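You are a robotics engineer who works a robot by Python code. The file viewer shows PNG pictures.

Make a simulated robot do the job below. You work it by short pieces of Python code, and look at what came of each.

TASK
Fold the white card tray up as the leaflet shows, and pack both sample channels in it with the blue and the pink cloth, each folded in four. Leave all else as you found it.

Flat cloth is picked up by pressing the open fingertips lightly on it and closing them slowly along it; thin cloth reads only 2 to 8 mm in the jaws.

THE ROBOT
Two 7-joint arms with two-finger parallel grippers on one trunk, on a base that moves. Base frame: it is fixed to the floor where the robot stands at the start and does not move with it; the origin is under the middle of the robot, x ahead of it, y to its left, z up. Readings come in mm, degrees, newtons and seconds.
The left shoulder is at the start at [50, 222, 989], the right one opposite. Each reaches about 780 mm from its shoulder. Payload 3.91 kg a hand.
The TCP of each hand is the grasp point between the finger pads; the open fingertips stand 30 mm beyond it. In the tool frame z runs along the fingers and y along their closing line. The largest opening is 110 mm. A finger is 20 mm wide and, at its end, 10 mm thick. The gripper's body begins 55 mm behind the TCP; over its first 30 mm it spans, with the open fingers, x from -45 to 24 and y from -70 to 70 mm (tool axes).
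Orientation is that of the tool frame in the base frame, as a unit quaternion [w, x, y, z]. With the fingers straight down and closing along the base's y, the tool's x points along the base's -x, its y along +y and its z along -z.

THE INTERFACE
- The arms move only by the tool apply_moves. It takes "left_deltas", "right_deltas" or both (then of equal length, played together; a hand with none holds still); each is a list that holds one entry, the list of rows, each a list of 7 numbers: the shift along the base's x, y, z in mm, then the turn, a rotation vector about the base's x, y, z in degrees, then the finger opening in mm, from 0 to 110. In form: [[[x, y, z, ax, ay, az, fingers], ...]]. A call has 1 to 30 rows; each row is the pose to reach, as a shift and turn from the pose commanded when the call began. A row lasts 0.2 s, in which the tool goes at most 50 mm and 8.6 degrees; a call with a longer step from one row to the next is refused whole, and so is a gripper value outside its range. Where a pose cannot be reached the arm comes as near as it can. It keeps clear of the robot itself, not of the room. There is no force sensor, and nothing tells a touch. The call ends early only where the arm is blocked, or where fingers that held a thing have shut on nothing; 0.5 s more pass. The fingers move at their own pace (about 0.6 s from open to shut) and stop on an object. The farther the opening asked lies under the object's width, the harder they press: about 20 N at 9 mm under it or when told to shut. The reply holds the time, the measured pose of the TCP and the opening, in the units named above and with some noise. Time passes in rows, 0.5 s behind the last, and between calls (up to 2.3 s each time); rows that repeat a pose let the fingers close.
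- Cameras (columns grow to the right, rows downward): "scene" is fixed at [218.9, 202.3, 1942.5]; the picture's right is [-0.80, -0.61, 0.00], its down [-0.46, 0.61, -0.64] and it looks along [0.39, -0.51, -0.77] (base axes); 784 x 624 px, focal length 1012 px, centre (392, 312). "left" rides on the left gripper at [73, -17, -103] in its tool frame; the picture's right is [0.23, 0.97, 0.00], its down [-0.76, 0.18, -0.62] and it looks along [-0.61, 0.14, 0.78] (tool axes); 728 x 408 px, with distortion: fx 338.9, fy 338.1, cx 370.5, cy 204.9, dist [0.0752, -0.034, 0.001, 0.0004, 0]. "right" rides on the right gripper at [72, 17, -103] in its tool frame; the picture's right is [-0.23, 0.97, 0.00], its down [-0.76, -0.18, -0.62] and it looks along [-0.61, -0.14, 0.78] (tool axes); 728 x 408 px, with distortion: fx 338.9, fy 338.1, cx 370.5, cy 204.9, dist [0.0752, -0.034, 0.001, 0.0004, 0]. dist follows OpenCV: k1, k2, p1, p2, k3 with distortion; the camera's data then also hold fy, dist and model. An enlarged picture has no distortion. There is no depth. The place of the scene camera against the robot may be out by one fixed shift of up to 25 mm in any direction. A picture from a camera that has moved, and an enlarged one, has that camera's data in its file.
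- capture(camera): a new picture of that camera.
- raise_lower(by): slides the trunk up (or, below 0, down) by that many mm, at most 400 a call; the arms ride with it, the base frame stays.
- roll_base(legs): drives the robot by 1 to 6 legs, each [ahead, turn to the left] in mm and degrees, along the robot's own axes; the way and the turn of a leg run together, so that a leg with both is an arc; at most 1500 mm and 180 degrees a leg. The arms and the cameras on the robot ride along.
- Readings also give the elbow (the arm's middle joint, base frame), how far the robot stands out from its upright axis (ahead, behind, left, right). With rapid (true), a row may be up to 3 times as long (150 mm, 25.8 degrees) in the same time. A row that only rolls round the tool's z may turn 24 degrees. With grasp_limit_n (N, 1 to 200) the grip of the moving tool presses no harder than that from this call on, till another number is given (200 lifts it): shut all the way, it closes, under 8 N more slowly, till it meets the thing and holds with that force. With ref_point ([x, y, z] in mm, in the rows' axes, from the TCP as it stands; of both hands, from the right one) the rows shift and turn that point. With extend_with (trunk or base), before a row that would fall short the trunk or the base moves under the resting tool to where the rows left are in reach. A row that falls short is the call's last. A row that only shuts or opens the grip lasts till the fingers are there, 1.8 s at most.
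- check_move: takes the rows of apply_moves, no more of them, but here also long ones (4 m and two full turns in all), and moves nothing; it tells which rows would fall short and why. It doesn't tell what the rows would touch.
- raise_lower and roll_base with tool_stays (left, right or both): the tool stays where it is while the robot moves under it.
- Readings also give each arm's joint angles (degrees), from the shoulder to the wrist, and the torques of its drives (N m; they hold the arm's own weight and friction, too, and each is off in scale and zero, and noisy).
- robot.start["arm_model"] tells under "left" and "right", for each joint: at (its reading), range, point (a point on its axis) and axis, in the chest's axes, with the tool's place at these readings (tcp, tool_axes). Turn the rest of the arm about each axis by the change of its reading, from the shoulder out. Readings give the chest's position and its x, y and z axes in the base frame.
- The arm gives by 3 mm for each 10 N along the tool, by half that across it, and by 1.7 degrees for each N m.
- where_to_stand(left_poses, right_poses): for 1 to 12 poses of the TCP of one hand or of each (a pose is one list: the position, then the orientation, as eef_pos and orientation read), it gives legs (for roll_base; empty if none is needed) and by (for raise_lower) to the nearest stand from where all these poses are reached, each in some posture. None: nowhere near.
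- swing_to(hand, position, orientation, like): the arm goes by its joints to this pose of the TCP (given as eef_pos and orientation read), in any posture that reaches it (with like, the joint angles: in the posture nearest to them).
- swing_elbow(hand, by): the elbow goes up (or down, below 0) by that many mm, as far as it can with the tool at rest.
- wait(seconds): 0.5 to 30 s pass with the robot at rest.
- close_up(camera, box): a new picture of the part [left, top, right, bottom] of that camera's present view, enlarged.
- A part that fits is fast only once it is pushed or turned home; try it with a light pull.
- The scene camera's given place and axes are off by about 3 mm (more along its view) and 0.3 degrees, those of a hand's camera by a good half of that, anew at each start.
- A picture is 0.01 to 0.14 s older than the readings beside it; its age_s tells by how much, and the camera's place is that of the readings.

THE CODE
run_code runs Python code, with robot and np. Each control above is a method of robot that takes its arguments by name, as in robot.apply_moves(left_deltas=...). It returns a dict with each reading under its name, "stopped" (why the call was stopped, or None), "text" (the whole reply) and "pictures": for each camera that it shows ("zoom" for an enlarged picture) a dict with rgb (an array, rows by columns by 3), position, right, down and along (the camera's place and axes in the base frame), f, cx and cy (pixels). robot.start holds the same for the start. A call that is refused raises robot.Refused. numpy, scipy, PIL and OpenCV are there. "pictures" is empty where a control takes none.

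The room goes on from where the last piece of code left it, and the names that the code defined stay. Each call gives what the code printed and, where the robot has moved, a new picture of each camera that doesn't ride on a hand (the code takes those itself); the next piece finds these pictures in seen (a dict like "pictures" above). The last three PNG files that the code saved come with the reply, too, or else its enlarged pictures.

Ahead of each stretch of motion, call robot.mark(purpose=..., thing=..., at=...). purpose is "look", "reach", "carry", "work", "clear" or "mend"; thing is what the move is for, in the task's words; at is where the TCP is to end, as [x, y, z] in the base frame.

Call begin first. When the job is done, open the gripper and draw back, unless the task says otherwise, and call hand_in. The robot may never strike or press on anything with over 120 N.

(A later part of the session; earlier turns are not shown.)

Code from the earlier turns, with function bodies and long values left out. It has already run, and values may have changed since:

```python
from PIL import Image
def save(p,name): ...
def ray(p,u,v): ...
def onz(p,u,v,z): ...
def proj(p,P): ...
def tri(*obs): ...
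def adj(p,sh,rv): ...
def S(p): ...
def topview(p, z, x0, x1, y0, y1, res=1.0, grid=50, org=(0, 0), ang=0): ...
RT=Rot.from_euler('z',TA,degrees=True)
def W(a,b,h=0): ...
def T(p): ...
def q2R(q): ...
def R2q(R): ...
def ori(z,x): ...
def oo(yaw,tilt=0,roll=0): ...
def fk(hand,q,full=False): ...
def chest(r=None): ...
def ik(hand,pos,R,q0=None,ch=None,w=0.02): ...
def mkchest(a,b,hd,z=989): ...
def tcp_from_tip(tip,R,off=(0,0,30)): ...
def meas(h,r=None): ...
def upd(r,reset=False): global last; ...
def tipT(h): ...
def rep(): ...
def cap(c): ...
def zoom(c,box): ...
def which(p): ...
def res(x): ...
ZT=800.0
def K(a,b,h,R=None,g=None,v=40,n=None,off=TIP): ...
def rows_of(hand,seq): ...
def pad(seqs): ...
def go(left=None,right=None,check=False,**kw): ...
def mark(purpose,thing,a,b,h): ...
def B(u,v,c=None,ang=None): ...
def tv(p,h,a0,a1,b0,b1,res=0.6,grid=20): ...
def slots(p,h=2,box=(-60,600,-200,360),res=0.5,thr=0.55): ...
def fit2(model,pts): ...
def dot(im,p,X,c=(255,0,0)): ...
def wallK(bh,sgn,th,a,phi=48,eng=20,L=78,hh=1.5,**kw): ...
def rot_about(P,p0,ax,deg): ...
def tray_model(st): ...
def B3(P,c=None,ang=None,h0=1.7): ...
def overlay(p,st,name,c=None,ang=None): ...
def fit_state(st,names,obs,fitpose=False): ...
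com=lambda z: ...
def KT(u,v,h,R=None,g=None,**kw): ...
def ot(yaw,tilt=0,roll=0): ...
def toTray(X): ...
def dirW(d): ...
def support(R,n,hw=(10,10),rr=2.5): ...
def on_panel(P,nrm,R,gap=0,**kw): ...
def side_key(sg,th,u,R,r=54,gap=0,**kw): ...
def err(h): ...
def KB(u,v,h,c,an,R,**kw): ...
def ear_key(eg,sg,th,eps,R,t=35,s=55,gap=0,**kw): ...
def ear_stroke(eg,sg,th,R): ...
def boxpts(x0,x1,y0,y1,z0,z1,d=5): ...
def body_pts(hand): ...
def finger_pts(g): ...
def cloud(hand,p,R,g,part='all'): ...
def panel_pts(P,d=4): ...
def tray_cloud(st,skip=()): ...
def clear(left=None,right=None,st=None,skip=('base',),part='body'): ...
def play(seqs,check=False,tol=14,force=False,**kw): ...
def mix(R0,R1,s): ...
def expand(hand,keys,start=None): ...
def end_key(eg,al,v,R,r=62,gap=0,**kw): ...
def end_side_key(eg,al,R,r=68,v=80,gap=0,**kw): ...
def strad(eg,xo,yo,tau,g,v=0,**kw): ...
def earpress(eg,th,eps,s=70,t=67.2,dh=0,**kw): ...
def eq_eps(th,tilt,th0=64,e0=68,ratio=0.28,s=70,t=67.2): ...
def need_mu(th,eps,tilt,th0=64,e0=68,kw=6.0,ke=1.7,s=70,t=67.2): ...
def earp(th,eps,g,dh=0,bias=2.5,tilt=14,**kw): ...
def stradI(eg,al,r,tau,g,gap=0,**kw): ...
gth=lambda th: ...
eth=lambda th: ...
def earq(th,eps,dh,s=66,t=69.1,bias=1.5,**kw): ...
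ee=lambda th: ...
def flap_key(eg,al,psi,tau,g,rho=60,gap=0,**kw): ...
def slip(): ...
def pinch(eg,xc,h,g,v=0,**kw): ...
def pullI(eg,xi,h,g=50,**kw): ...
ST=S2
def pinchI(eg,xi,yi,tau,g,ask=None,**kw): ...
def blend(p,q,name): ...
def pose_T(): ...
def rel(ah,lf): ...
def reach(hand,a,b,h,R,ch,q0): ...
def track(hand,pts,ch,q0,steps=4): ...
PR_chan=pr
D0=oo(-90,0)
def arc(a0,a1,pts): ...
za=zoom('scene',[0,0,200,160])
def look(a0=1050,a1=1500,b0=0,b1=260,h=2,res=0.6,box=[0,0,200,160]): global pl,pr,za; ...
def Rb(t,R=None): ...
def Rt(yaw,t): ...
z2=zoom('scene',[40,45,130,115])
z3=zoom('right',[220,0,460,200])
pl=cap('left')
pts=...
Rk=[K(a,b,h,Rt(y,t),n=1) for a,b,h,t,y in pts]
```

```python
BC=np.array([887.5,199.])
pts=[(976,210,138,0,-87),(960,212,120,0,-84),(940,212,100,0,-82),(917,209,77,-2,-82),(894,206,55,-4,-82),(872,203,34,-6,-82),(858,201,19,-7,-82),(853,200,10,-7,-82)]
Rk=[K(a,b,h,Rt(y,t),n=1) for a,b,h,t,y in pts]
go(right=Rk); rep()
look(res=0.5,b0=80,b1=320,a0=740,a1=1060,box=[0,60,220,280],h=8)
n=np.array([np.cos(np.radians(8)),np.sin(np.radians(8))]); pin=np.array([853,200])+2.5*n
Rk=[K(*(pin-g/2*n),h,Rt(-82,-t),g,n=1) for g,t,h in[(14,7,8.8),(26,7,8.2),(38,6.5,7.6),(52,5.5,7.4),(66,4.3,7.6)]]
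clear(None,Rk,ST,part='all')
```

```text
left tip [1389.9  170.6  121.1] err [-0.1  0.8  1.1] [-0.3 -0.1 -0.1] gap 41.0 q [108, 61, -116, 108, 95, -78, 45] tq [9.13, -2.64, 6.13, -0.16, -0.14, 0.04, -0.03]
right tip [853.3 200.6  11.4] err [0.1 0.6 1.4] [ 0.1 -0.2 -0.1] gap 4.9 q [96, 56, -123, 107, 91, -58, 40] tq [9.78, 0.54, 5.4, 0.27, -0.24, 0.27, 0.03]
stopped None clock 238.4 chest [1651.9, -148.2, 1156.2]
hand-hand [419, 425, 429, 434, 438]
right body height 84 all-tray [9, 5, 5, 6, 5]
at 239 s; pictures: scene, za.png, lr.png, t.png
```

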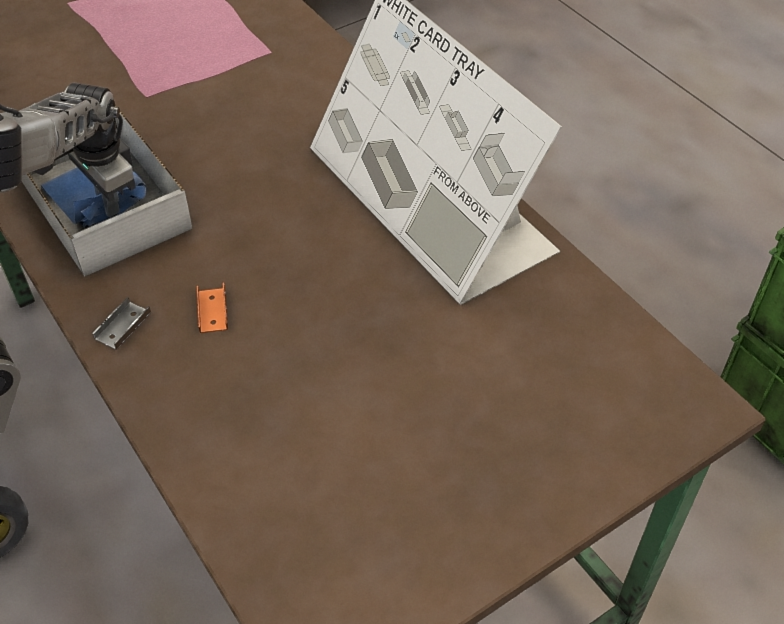

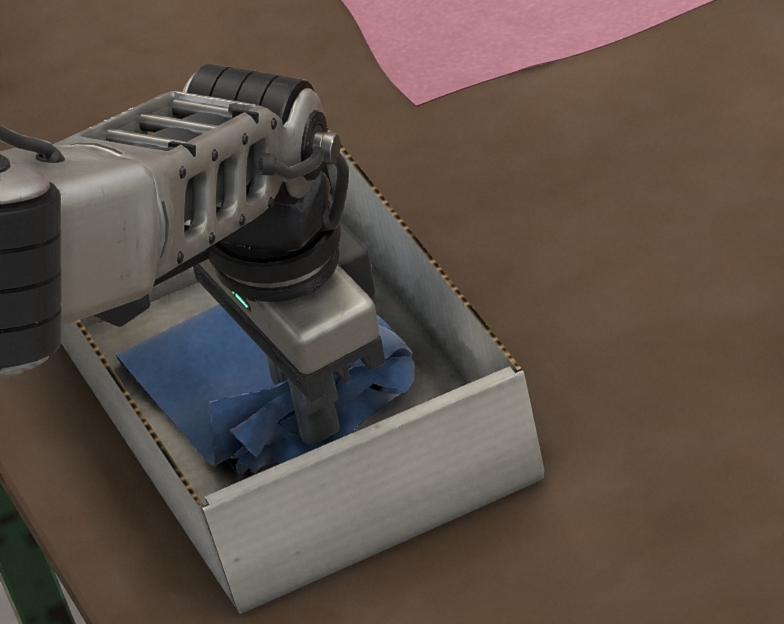

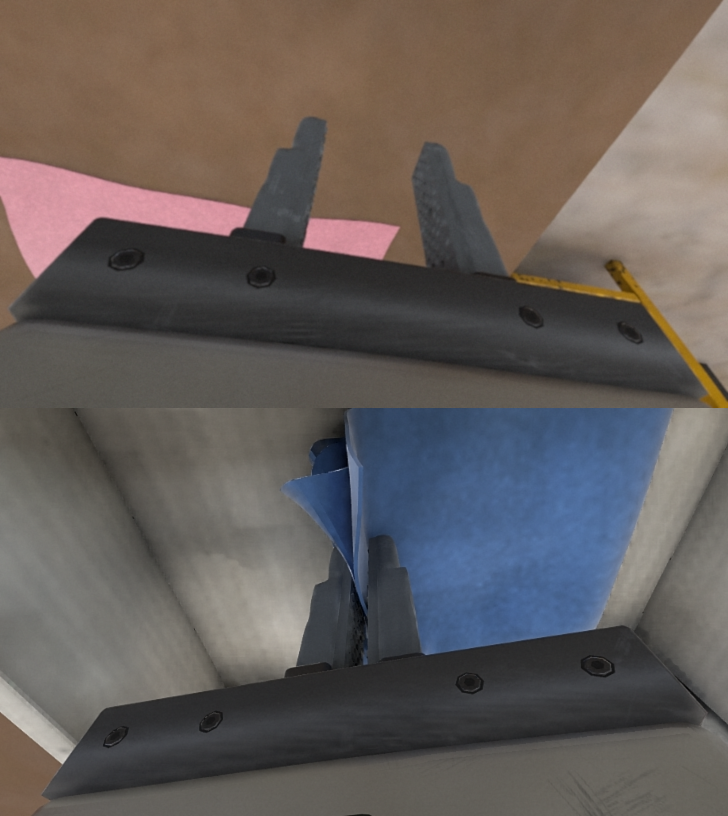

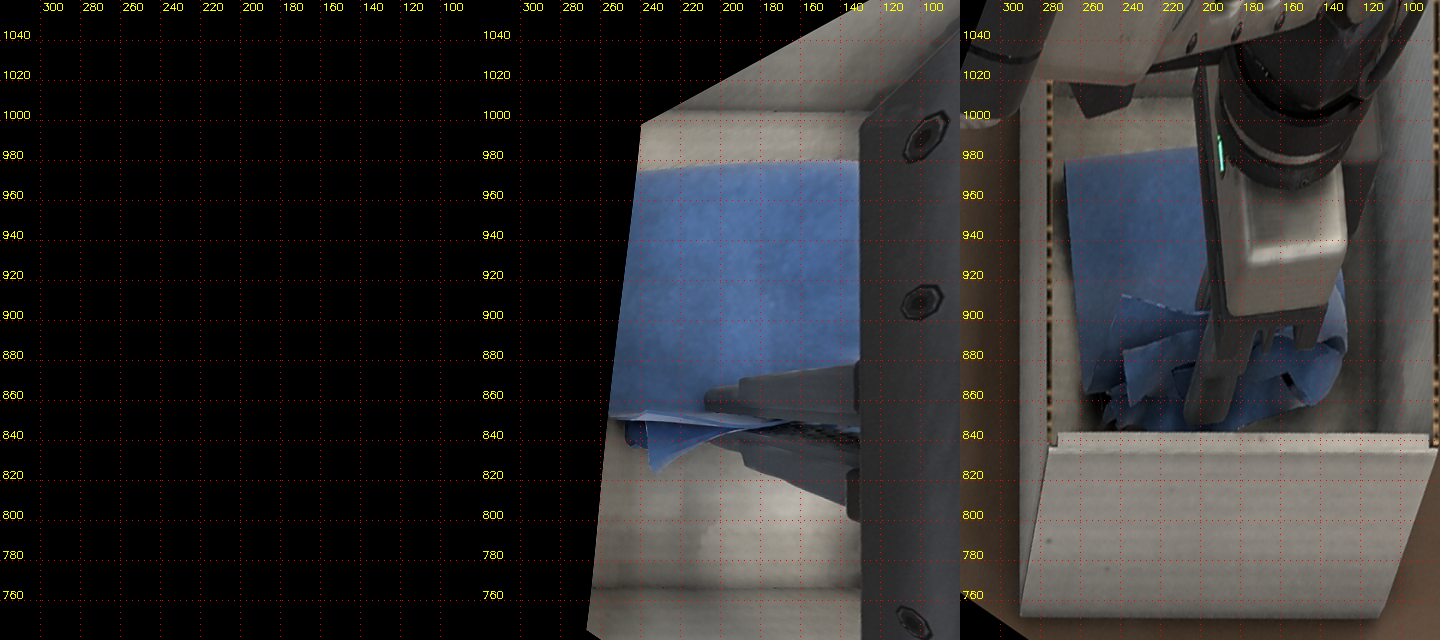

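```python
c=pin-33*n
Rk2=Rk+[K(*(c-3*n),14,Rt(-82,-3),74,n=1),K(*(c-3*n),55,n=1),K(c[0]-3,c[1]+8,100,Rt(-84,0),70,n=1),K(815,228,130,Rt(-86,0),60,n=1)]
mark('clear','blue cloth',815,228,160)
go(right=Rk2); rep()
look(res=0.5,b0=80,b1=320,a0=740,a1=1060,box=[0,60,220,280],h=8)
```

```text
left tip [1389.8  170.2  120.7] err [-0.2  0.3  0.7] [-0.2 -0.  -0.2] gap 41.0 q [108, 61, -116, 108, 95, -78, 45] tq [9.65, -2.05, 6.06, -0.03, -0.16, 0.0, -0.01]
right tip [815.3 228.5 131. ] err [0.3 0.7 1. ] [-0.4 -0.2 -0.1] gap 59.7 q [114, 67, -118, 120, 94, -80, 46] tq [8.12, -2.39, 6.27, -0.95, -0.02, -0.01, -0.06]
stopped None clock 240.8 chest [1651.8, -148.6, 1155.3]
at 241 s; pictures: scene, za.png, lr.png, t.png
```

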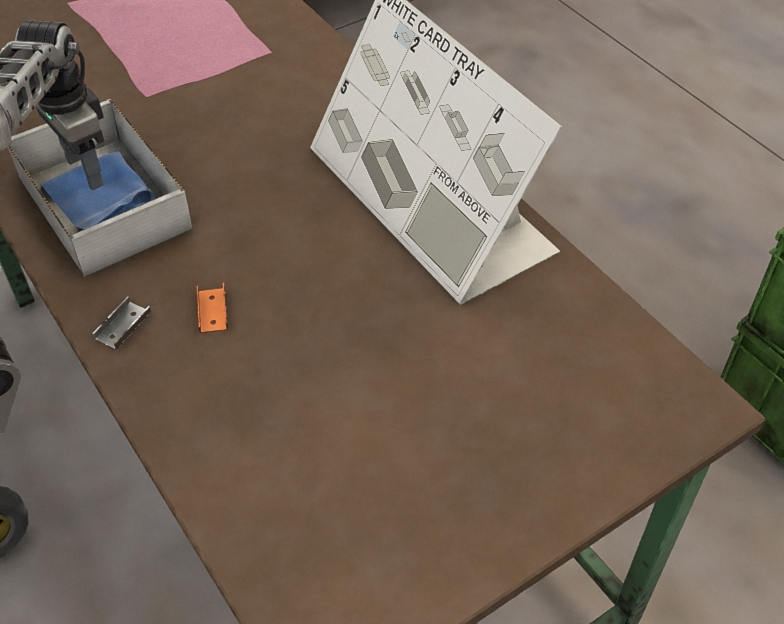

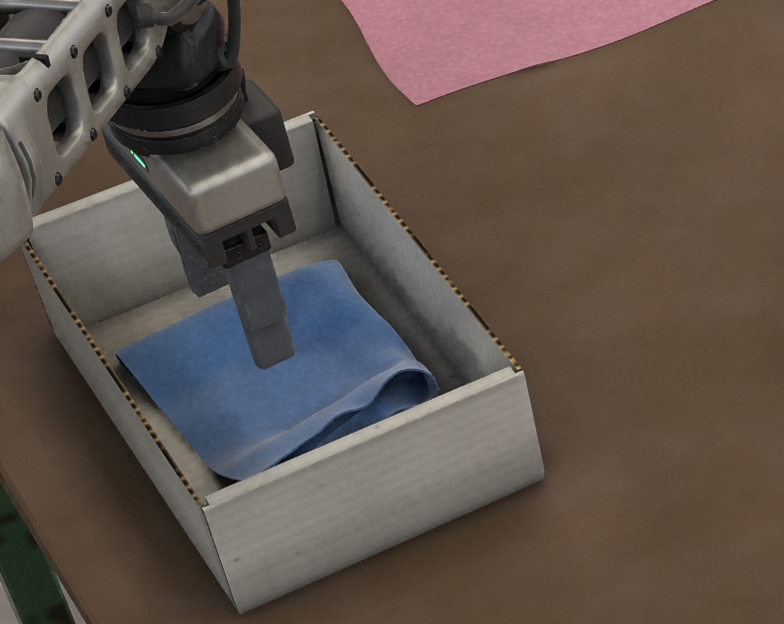

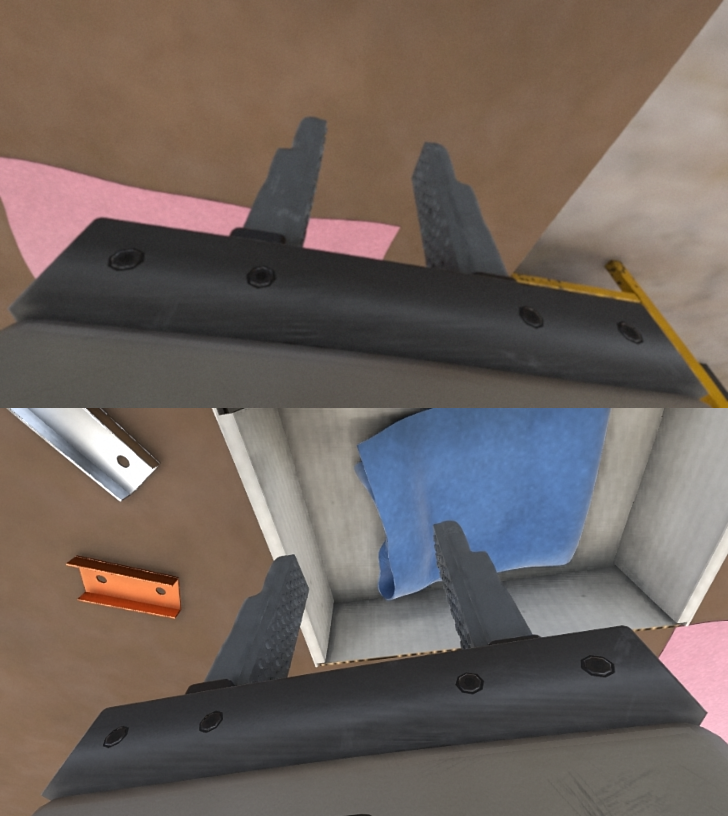

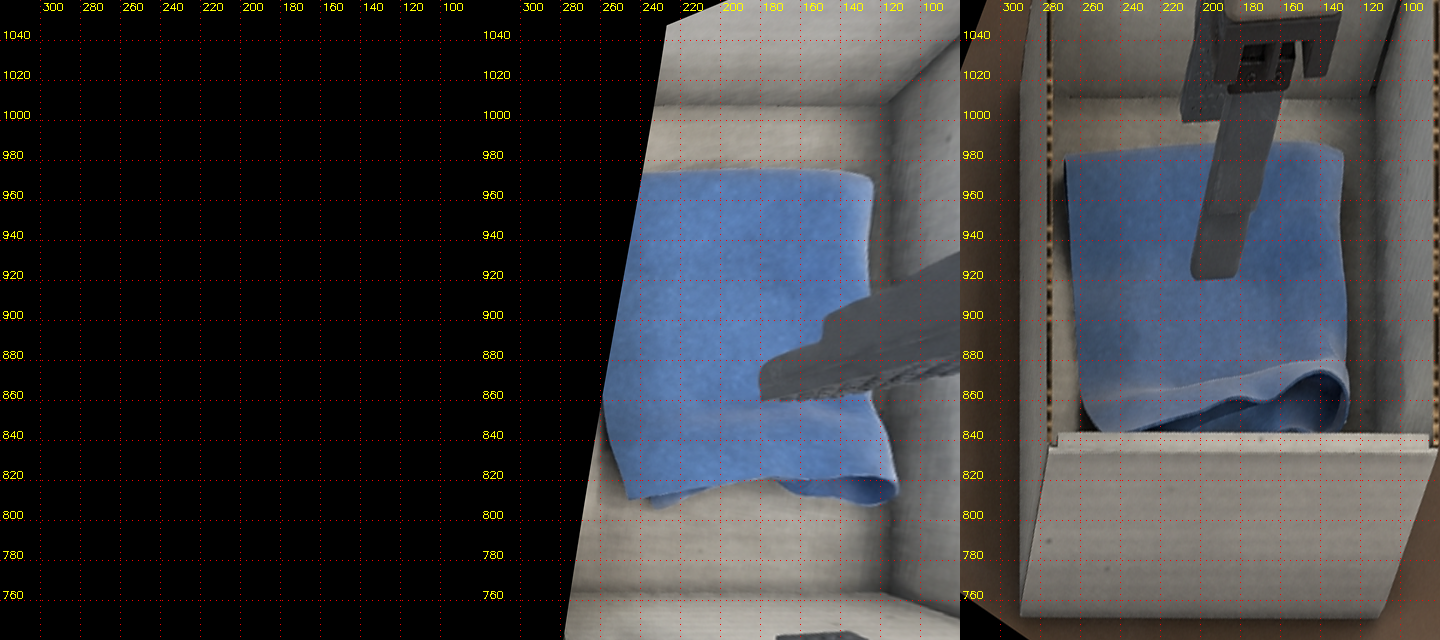

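```python
z1=zoom('right',[310,10,450,210]); save(z1,'z1.png')
z2=zoom('scene',[60,175,165,240]); save(z2,'z2.png')
z3=zoom('right',[0,0,220,230]); save(z3,'z3.png')
```

```text
at 241 s; pictures: z1.png, z2.png, z3.png
```

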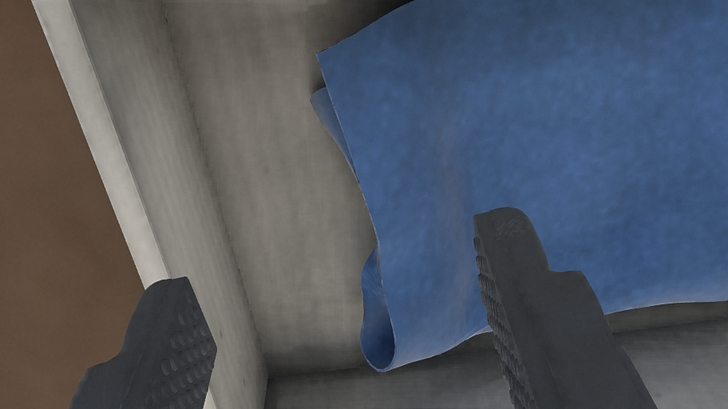

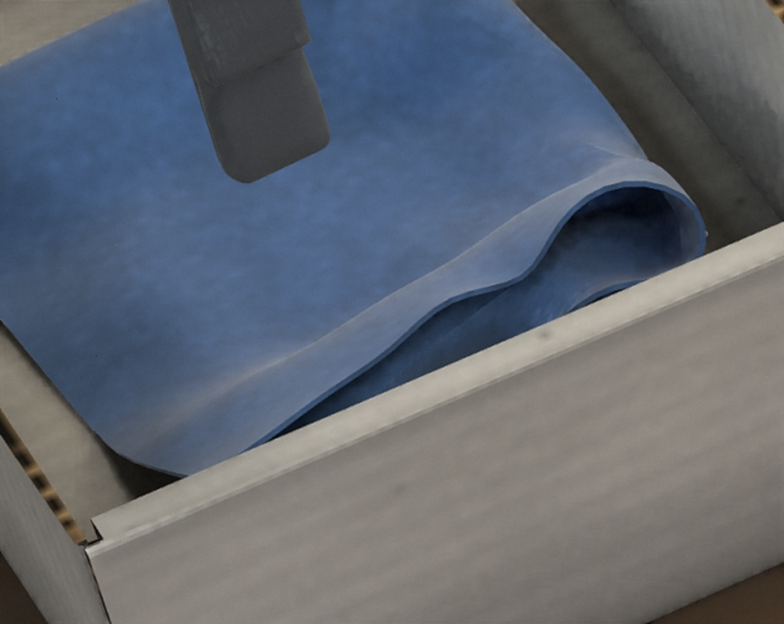

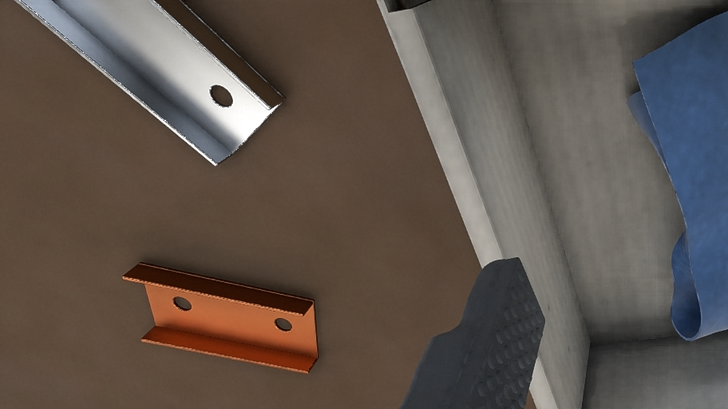

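```python
print([T(onz(z3,u,v,ZT+1.5))[:2].round(1) for u,v in[(221,96),(182,303),(283,324)]])
print([T(onz(PR_chan,u,v,ZT+1.5))[:2].round(1) for u,v in[(151.5,60),(83,3),(134.5,177.5),(190,186.5)]])
Rs=oo(-63)
Rk=[K(705,260,115,oo(-72),60,n=3),K(650,276,75,oo(-65),n=2),K(633,280,35,Rs,n=1),K(632.5,280,10,n=1),K(632.5,280,1.5,n=1),1,K(632.5,280,1.5,g=34,n=2),1]
clear(None,Rk,ST,part='all')
mark('reach','silver sample channel',632.5,280,31.5)
go(right=Rk); rep()
pr=cap('right'); save(pr,'r.png')
```

```text
[array([643.8, 258.8]), array([564.9, 171.1]), array([608.1, 150.7])]
[array([643.9, 259.2]), array([622.5, 300.9]), array([564.9, 171. ]), array([607.8, 150.6])]
hand-hand [469, 506, 544, 573, 603, 621, 624, 624, 624, 624, 624, 624]
right body height 86 all-tray [46, 42, 36, 38, 60, 62, 49, 47, 47, 47, 47, 47]
left tip [1389.8  170.3  120.9] err [-0.2  0.4  0.9] [-0.2 -0.  -0.2] gap 41.0 q [108, 61, -116, 108, 95, -78, 45] tq [9.45, -2.12, 5.96, -0.24, -0.17, 0.02, -0.06]
right tip [632.3 280.7   2.4] err [-0.3  0.7  0.9] [ 0.  -0.3 -0.4] gap 39.5 q [99, 90, -125, 104, 83, -65, -12] tq [5.16, -0.95, 6.05, 0.44, -0.1, 0.02, 0.03]
stopped None clock 243.8 chest [1651.8, -148.3, 1155.3]
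at 244 s; pictures: scene, r.png
```

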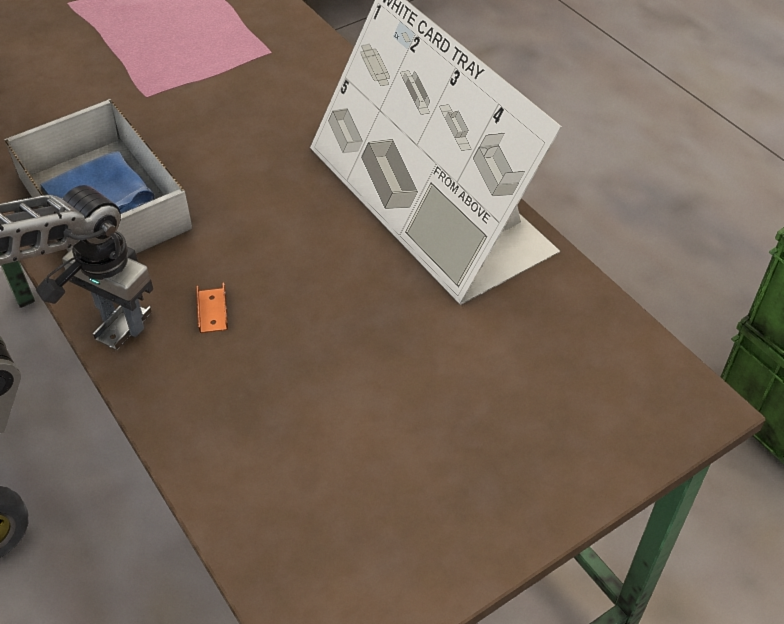

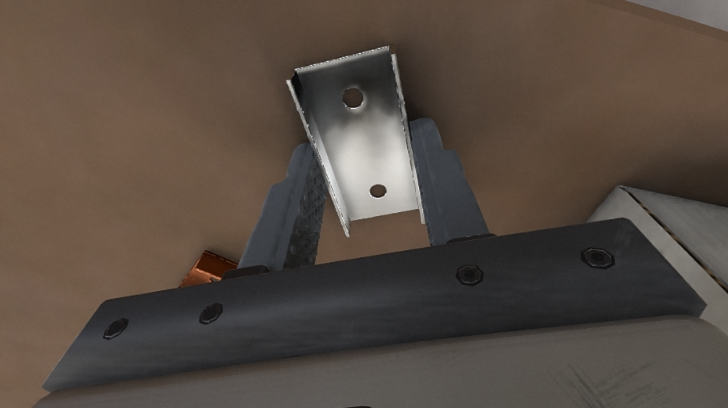

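```python
mark('carry','silver sample channel',930,203,44)
Rk=[K(636,279,30,n=1),K(652,274,72,oo(-66),n=1),K(682,264,106,oo(-71),n=1),K(725,250,122,oo(-77),n=1)]
go(right=Rk); rep()
pr=cap('right'); save(pr,'r.png')
z1=zoom('right',[420,0,620,220]); save(z1,'z1.png')
```

```text
left tip [1389.7  170.4  121. ] err [-0.3  0.5  1. ] [-0.2 -0.  -0.2] gap 41.0 q [108, 61, -116, 108, 95, -78, 45] tq [9.09, -2.15, 6.09, -0.3, -0.12, 0.01, -0.07]
right tip [725.4 251.1 123.2] err [0.4 1.  1.2] [ 0.2  0.  -0.3] gap 39.5 q [106, 84, -110, 118, 90, -86, 20] tq [6.48, -1.97, 6.8, -0.33, -0.01, 0.14, -0.04]
stopped None clock 245.3 chest [1651.7, -148.2, 1155.3]
at 245 s; pictures: scene, r.png, z1.png
```

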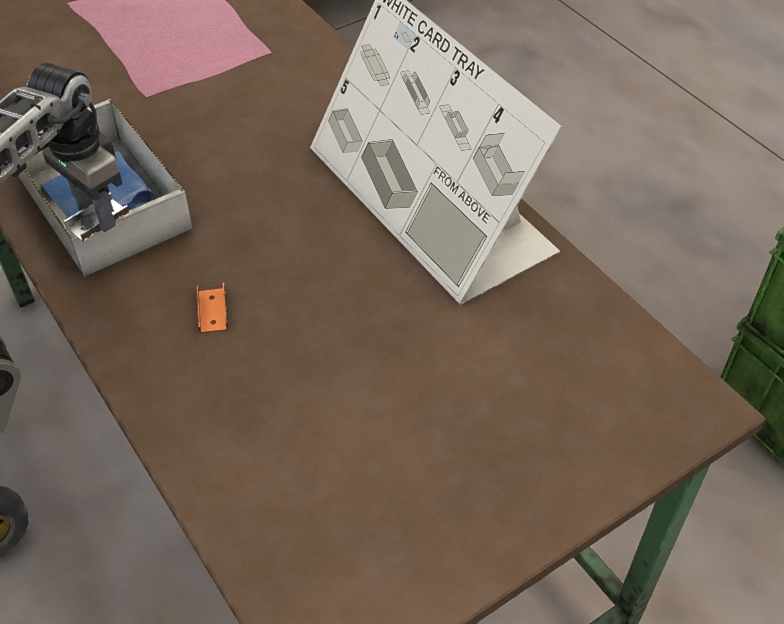

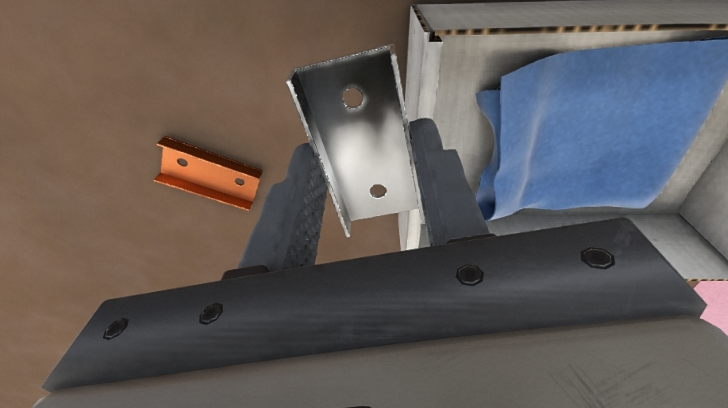

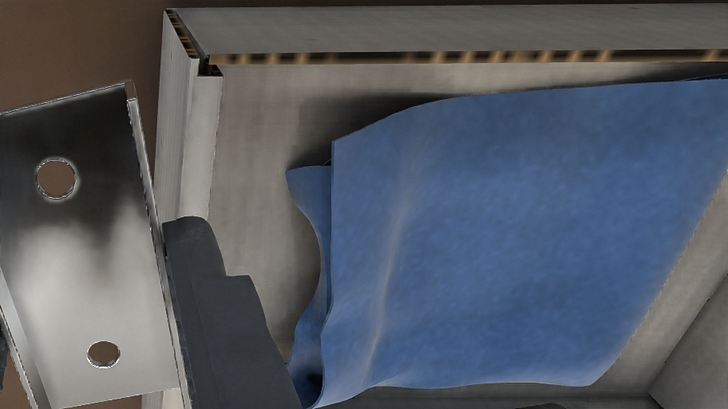

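```python
PA=pr
zA=zoom('right',[465,45,565,145]); save(zA,'zA.png')
zS=zoom('scene',[35,145,165,235]); save(zS,'zS.png')
Image.fromarray(tv(zoom('right',[440,20,728,230]),8,780,1000,100,290,0.3,20)).save('t.png')
```

```text
at 245 s; pictures: zA.png, zS.png, t.png
```

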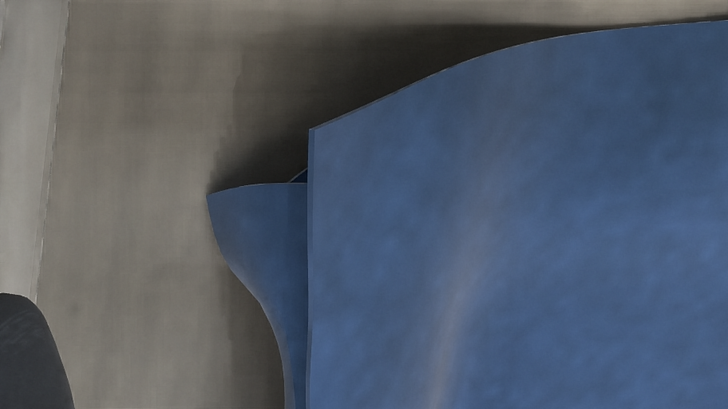

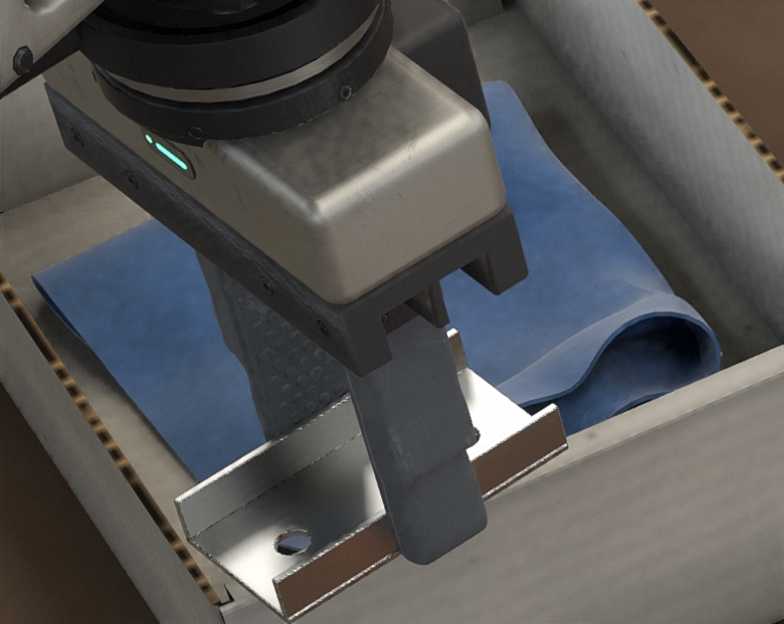

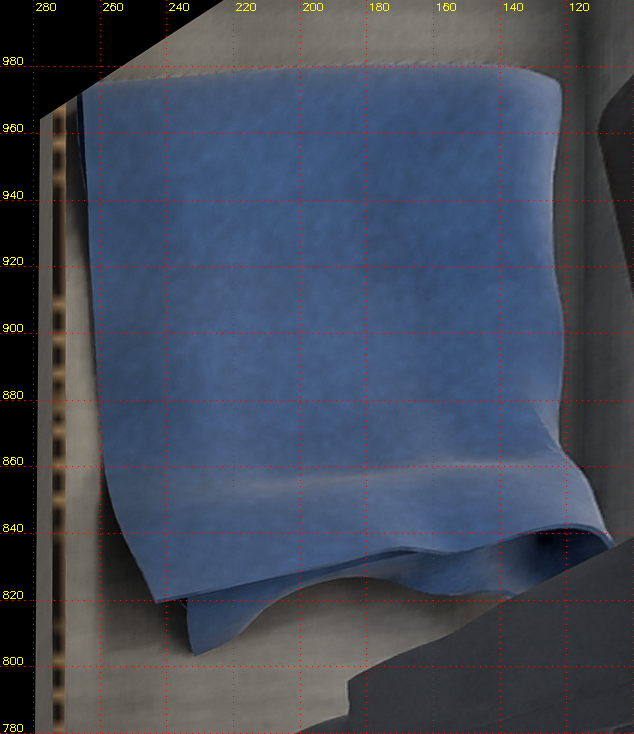

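```python
Lk=[K(1060,198,125,Rt(-90,5),36,v=45),K(985,200,112,Rt(-90,6),34,n=2),K(964,200,75,n=1),K(963,200,32,n=1),K(963,200,14,n=1),K(963,200,6,n=1),1]
clear(Lk,None,ST,part='all')
go(left=Lk,check=True)
mark('mend','blue cloth',963,200,36)
go(left=Lk); rep()
look(res=0.5,b0=80,b1=320,a0=740,a1=1060,box=[0,60,220,280],h=8)
```

```text
hand-hand [483, 442, 402, 361, 321, 280, 240, 200, 163, 127, 109, 114, 120, 123, 123]
left body height 83 all-tray [287, 252, 219, 179, 140, 103, 69, 49, 41, 30, 23, 12, 9, 6, 6]
15 rows; every row is in reach
left tip [962.7 199.9   7.1] err [-0.3 -0.   1.1] [-0.2 -0.   0. ] gap 35.0 q [86, -10, -112, 71, 94, -63, 82] tq [12.12, -0.11, 5.67, 0.25, -0.12, 0.14, 0.02]
right tip [725.1 251.  122.7] err [0.1 0.8 0.7] [ 0.3 -0.  -0.2] gap 39.5 q [106, 84, -110, 117, 90, -85, 20] tq [7.01, -2.1, 6.47, -0.08, -0.11, 0.04, 0.02]
stopped None clock 248.5 chest [1651.8, -148.3, 1159.3]
at 248 s; pictures: scene, za.png, lr.png, t.png
```

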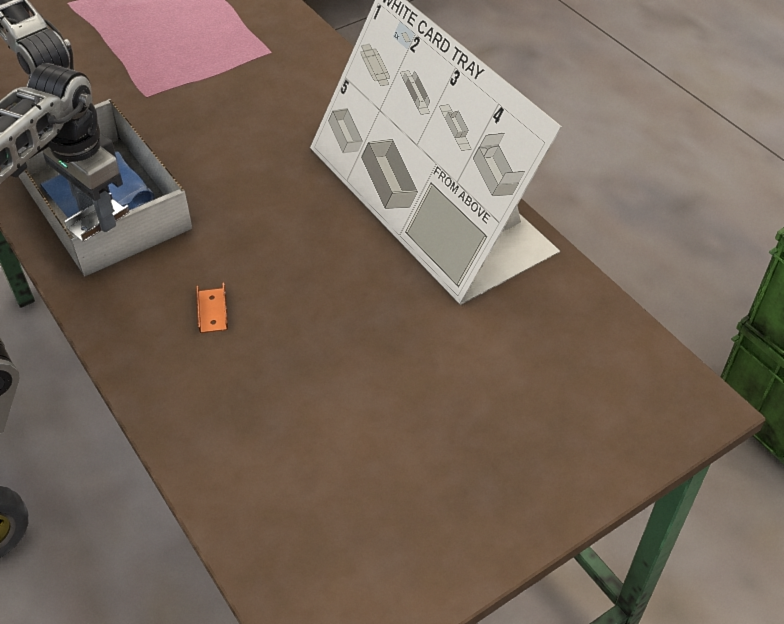

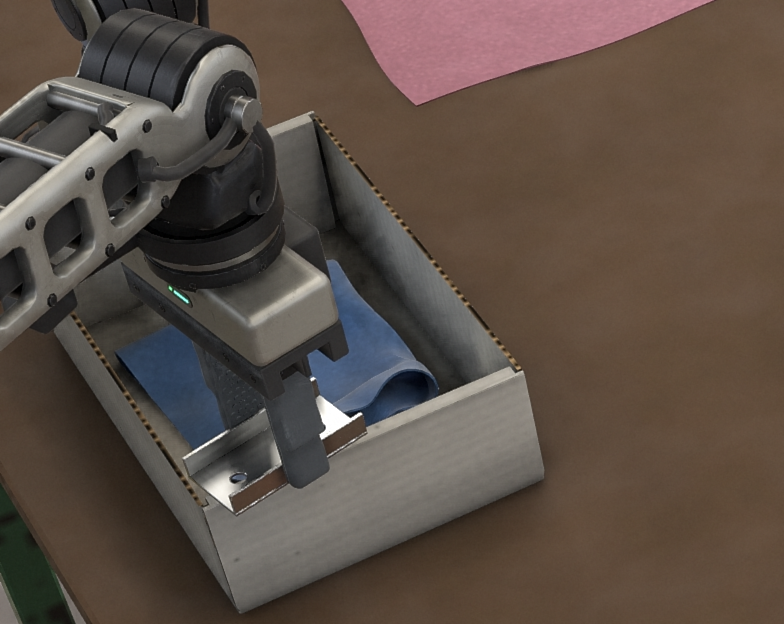

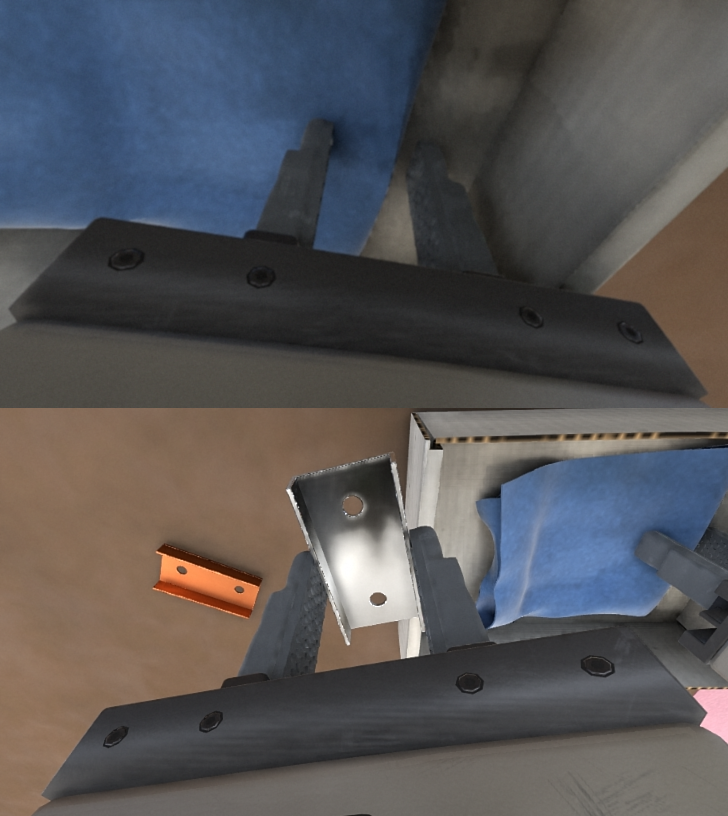

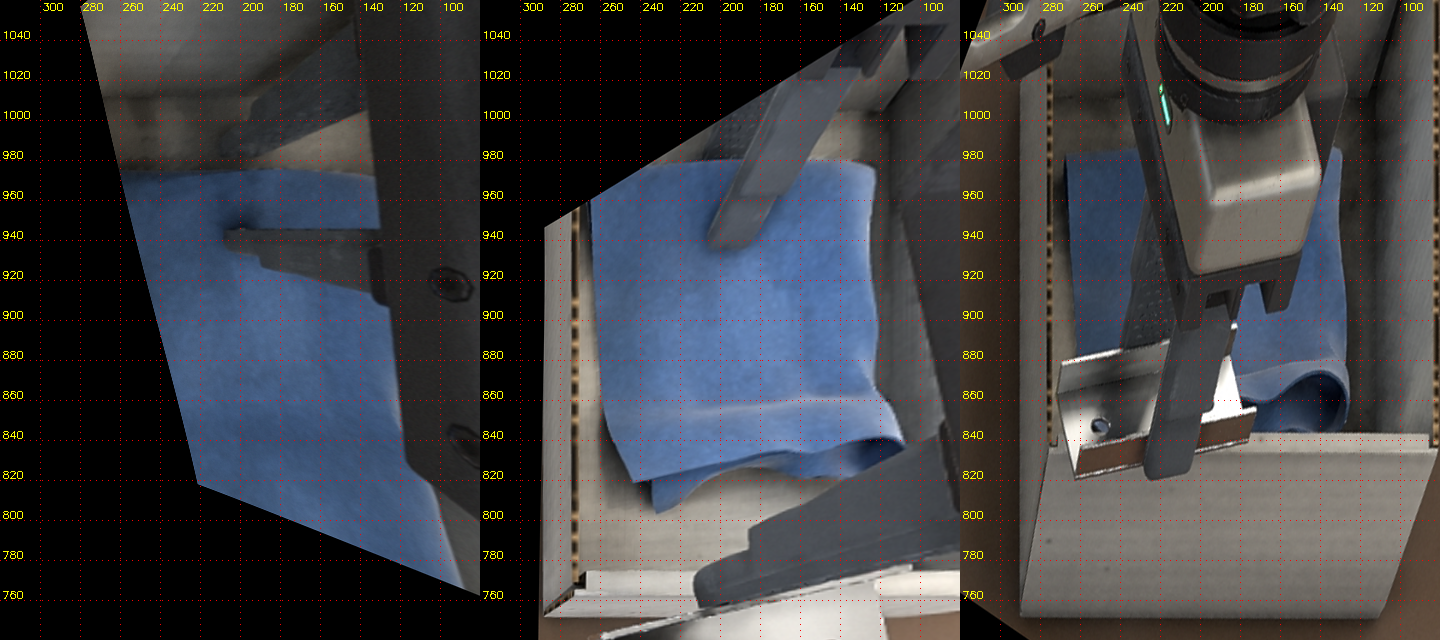

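```python
Lk=[K(949.5,200,7,Rt(-90,7),8,n=5),K(949,200,9,g=0,n=1),1,K(955,200,20,Rt(-90,6),n=1),K(970,200,26,n=1),K(984,200,26,n=1)]
clear(Lk,None,ST,part='all')
go(left=Lk); rep()
look(res=0.5,b0=80,b1=320,a0=740,a1=1060,box=[0,60,220,280],h=8)
zA=zoom('right',[460,30,660,230]); save(zA,'zA.png')
```

```text
hand-hand [121, 119, 117, 115, 113, 111, 111, 110, 122, 136]
left body height 82 all-tray [6, 5, 5, 5, 4, 6, 6, 19, 21, 7]
left tip [983.6 200.2  26.7] err [-0.4  0.2  0.7] [-0.1 -0.   0. ] gap 8.4 q [90, -6, -112, 78, 95, -63, 84] tq [12.73, -0.37, 5.71, -0.16, -0.03, 0.13, -0.05]
right tip [725.2 251.  122.7] err [0.2 0.9 0.7] [ 0.3 -0.  -0.2] gap 39.5 q [106, 84, -110, 117, 90, -85, 20] tq [6.87, -1.94, 6.59, -0.19, -0.08, -0.04, 0.02]
stopped None clock 251.0 chest [1651.9, -148.2, 1159.1]
at 251 s; pictures: scene, lr.png, t.png, zA.png
```

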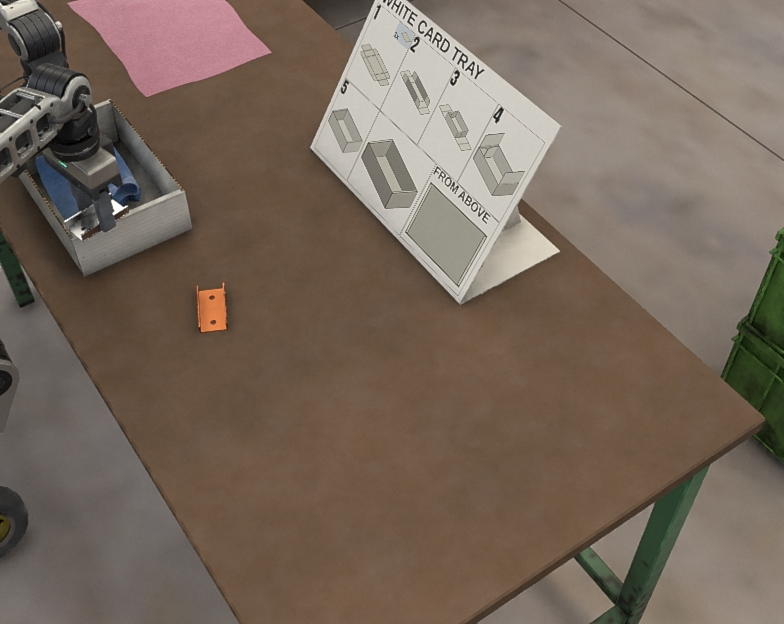

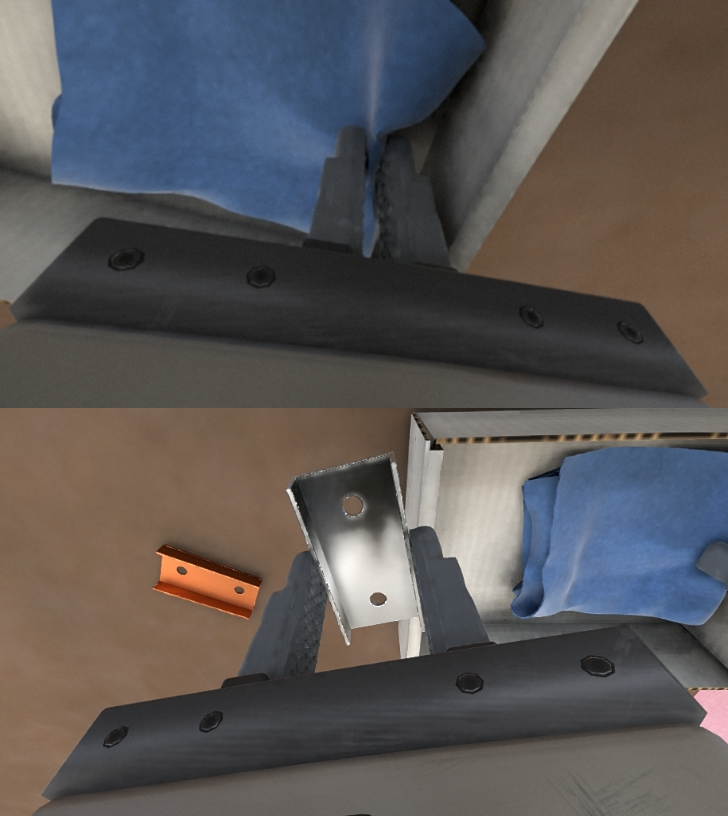

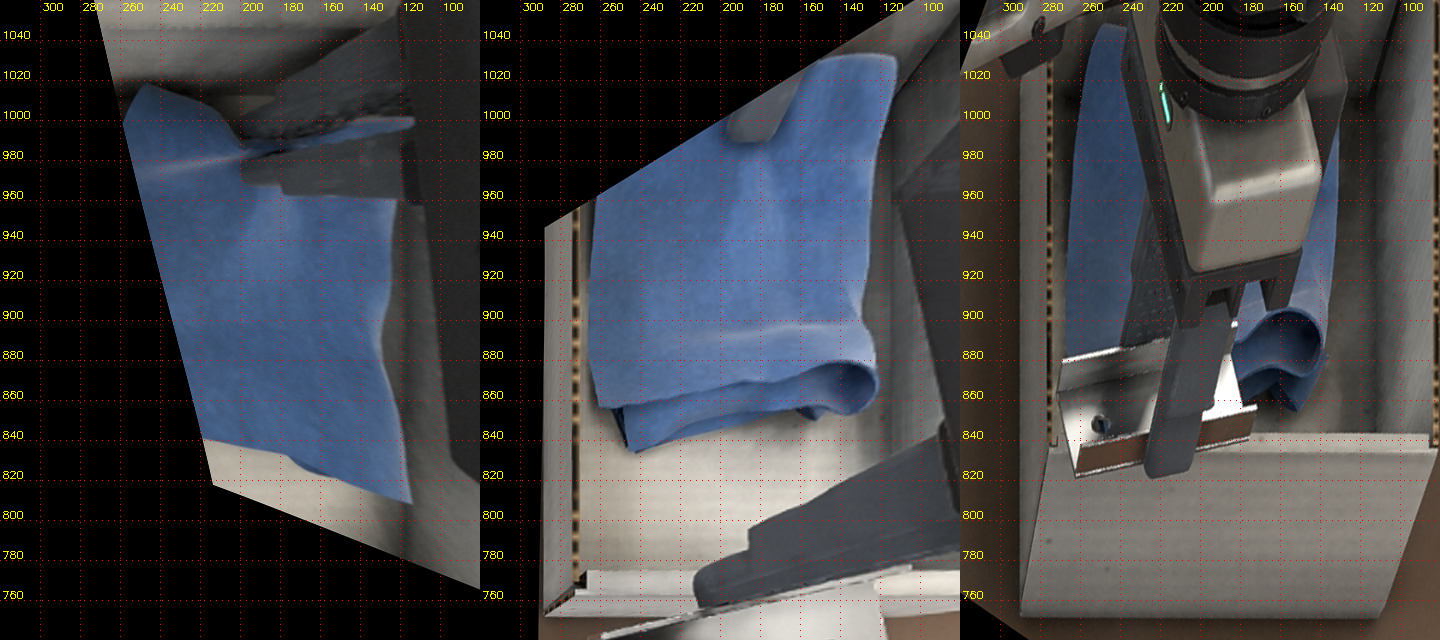

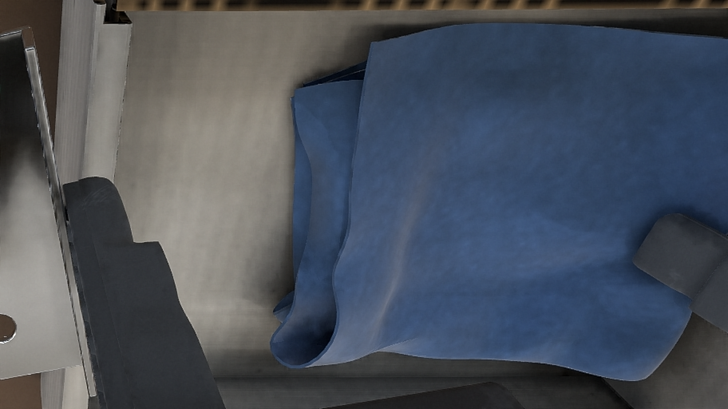

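```python
zA=zoom('right',[505,35,605,125]); 
im=np.clip(zA['rgb'].astype(float)*1.8,0,255).astype('u1'); Image.fromarray(im).save('zA.png')
zB=zoom('right',[495,120,595,220]); Image.fromarray(np.clip(zB['rgb'].astype(float)*1.8,0,255).astype('u1')).save('zB.png')
zS=zoom('scene',[85,160,165,220]); Image.fromarray(np.clip(zS['rgb'].astype(float)*1.8,0,255).astype('u1')).save('zS.png')
```

```text
at 251 s; pictures: zA.png, zB.png, zS.png
```

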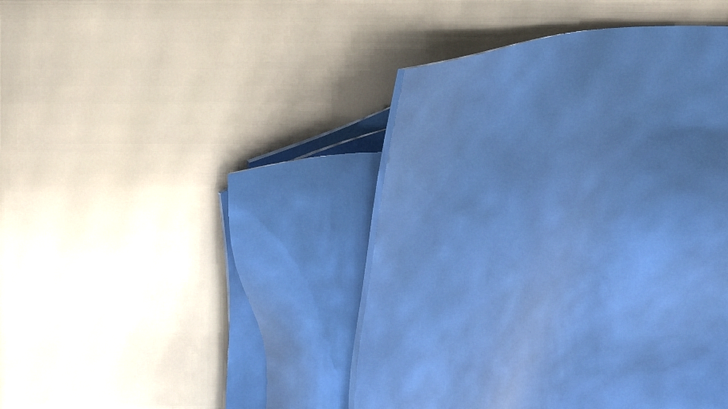

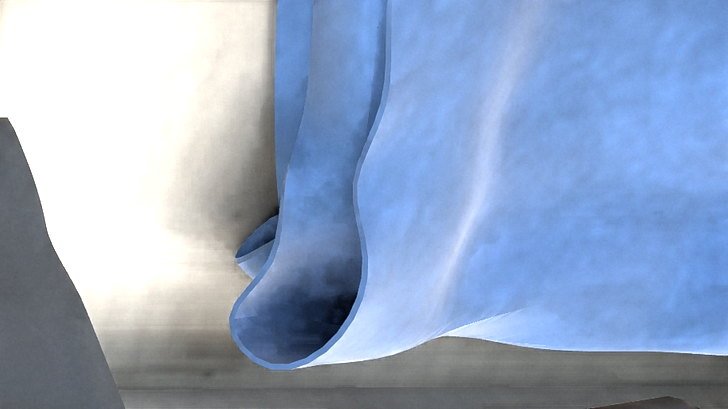

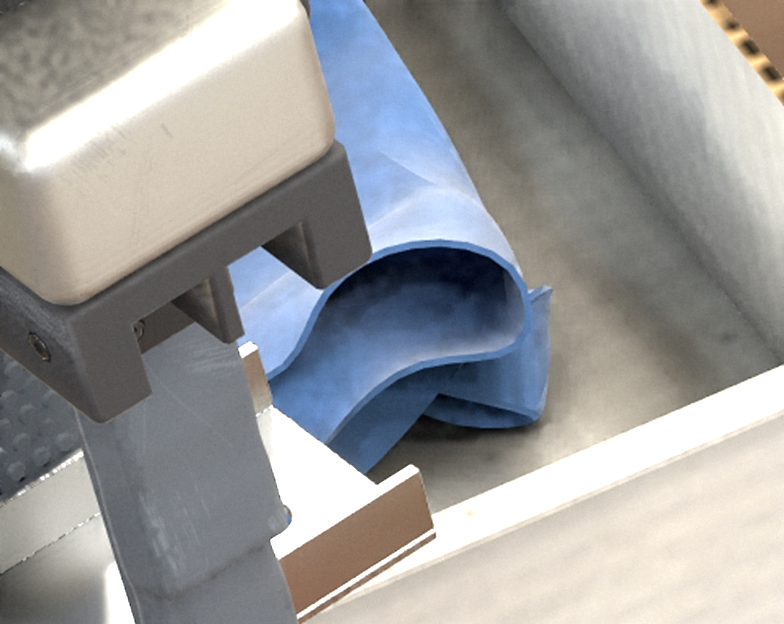

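```python
Lk=[K(982,200,16,Rt(-90,2),n=1),K(973,200,16,D0,28,n=2),K(972,200,55,n=1),K(974,200,100,n=1),K(1010,195,130,oo(-98),n=1),K(1330,115,120,oo(-178),42,n=10)]
Rk=[8,K(860,215,118,oo(-88),n=3),K(915,205,95,oo(-90),n=2),K(938,203,55,n=1),K(940,203,26,n=1),K(940,203,14,n=1),1]
clear(Lk,Rk,ST,part='all')
mark('carry','silver sample channel',940,203,44)
go(left=Lk,right=Rk); rep()
look(res=0.5,b0=80,b1=320,a0=740,a1=1060,box=[0,60,220,280],h=8)
```

```text
hand-hand [129, 123, 117, 105, 106, 126, 145, 179, 162, 148, 138, 147, 157, 170, 205, 239, 271]
left body height 98 all-tray [12, 11, 10, 15, 27, 36, 51, 50, 54, 74, 100, 130, 162, 195, 229, 259, 287]
right body height 99 all-tray [43, 43, 43, 43, 43, 43, 43, 43, 41, 49, 77, 77, 75, 46, 32, 20, 20]
left tip [1330.   115.4  121.3] err [0.2 0.3 1.3] [ 0.   0.5 -0. ] gap 40.7 q [100, 47, -107, 94, 96, -80, -41] tq [11.43, -1.16, 6.14, 0.04, -0.25, -0.05, -0.01]
right tip [940.2 204.1  14.4] err [0.2 1.2 0.4] [-0.2 -0.  -0. ] gap 39.5 q [90, 40, -114, 110, 81, -67, 70] tq [12.41, 1.41, 6.33, 0.67, -0.03, 0.0, -0.04]
stopped None clock 254.9 chest [1651.7, -148.4, 1156.5]
at 255 s; pictures: scene, za.png, lr.png, t.png
```

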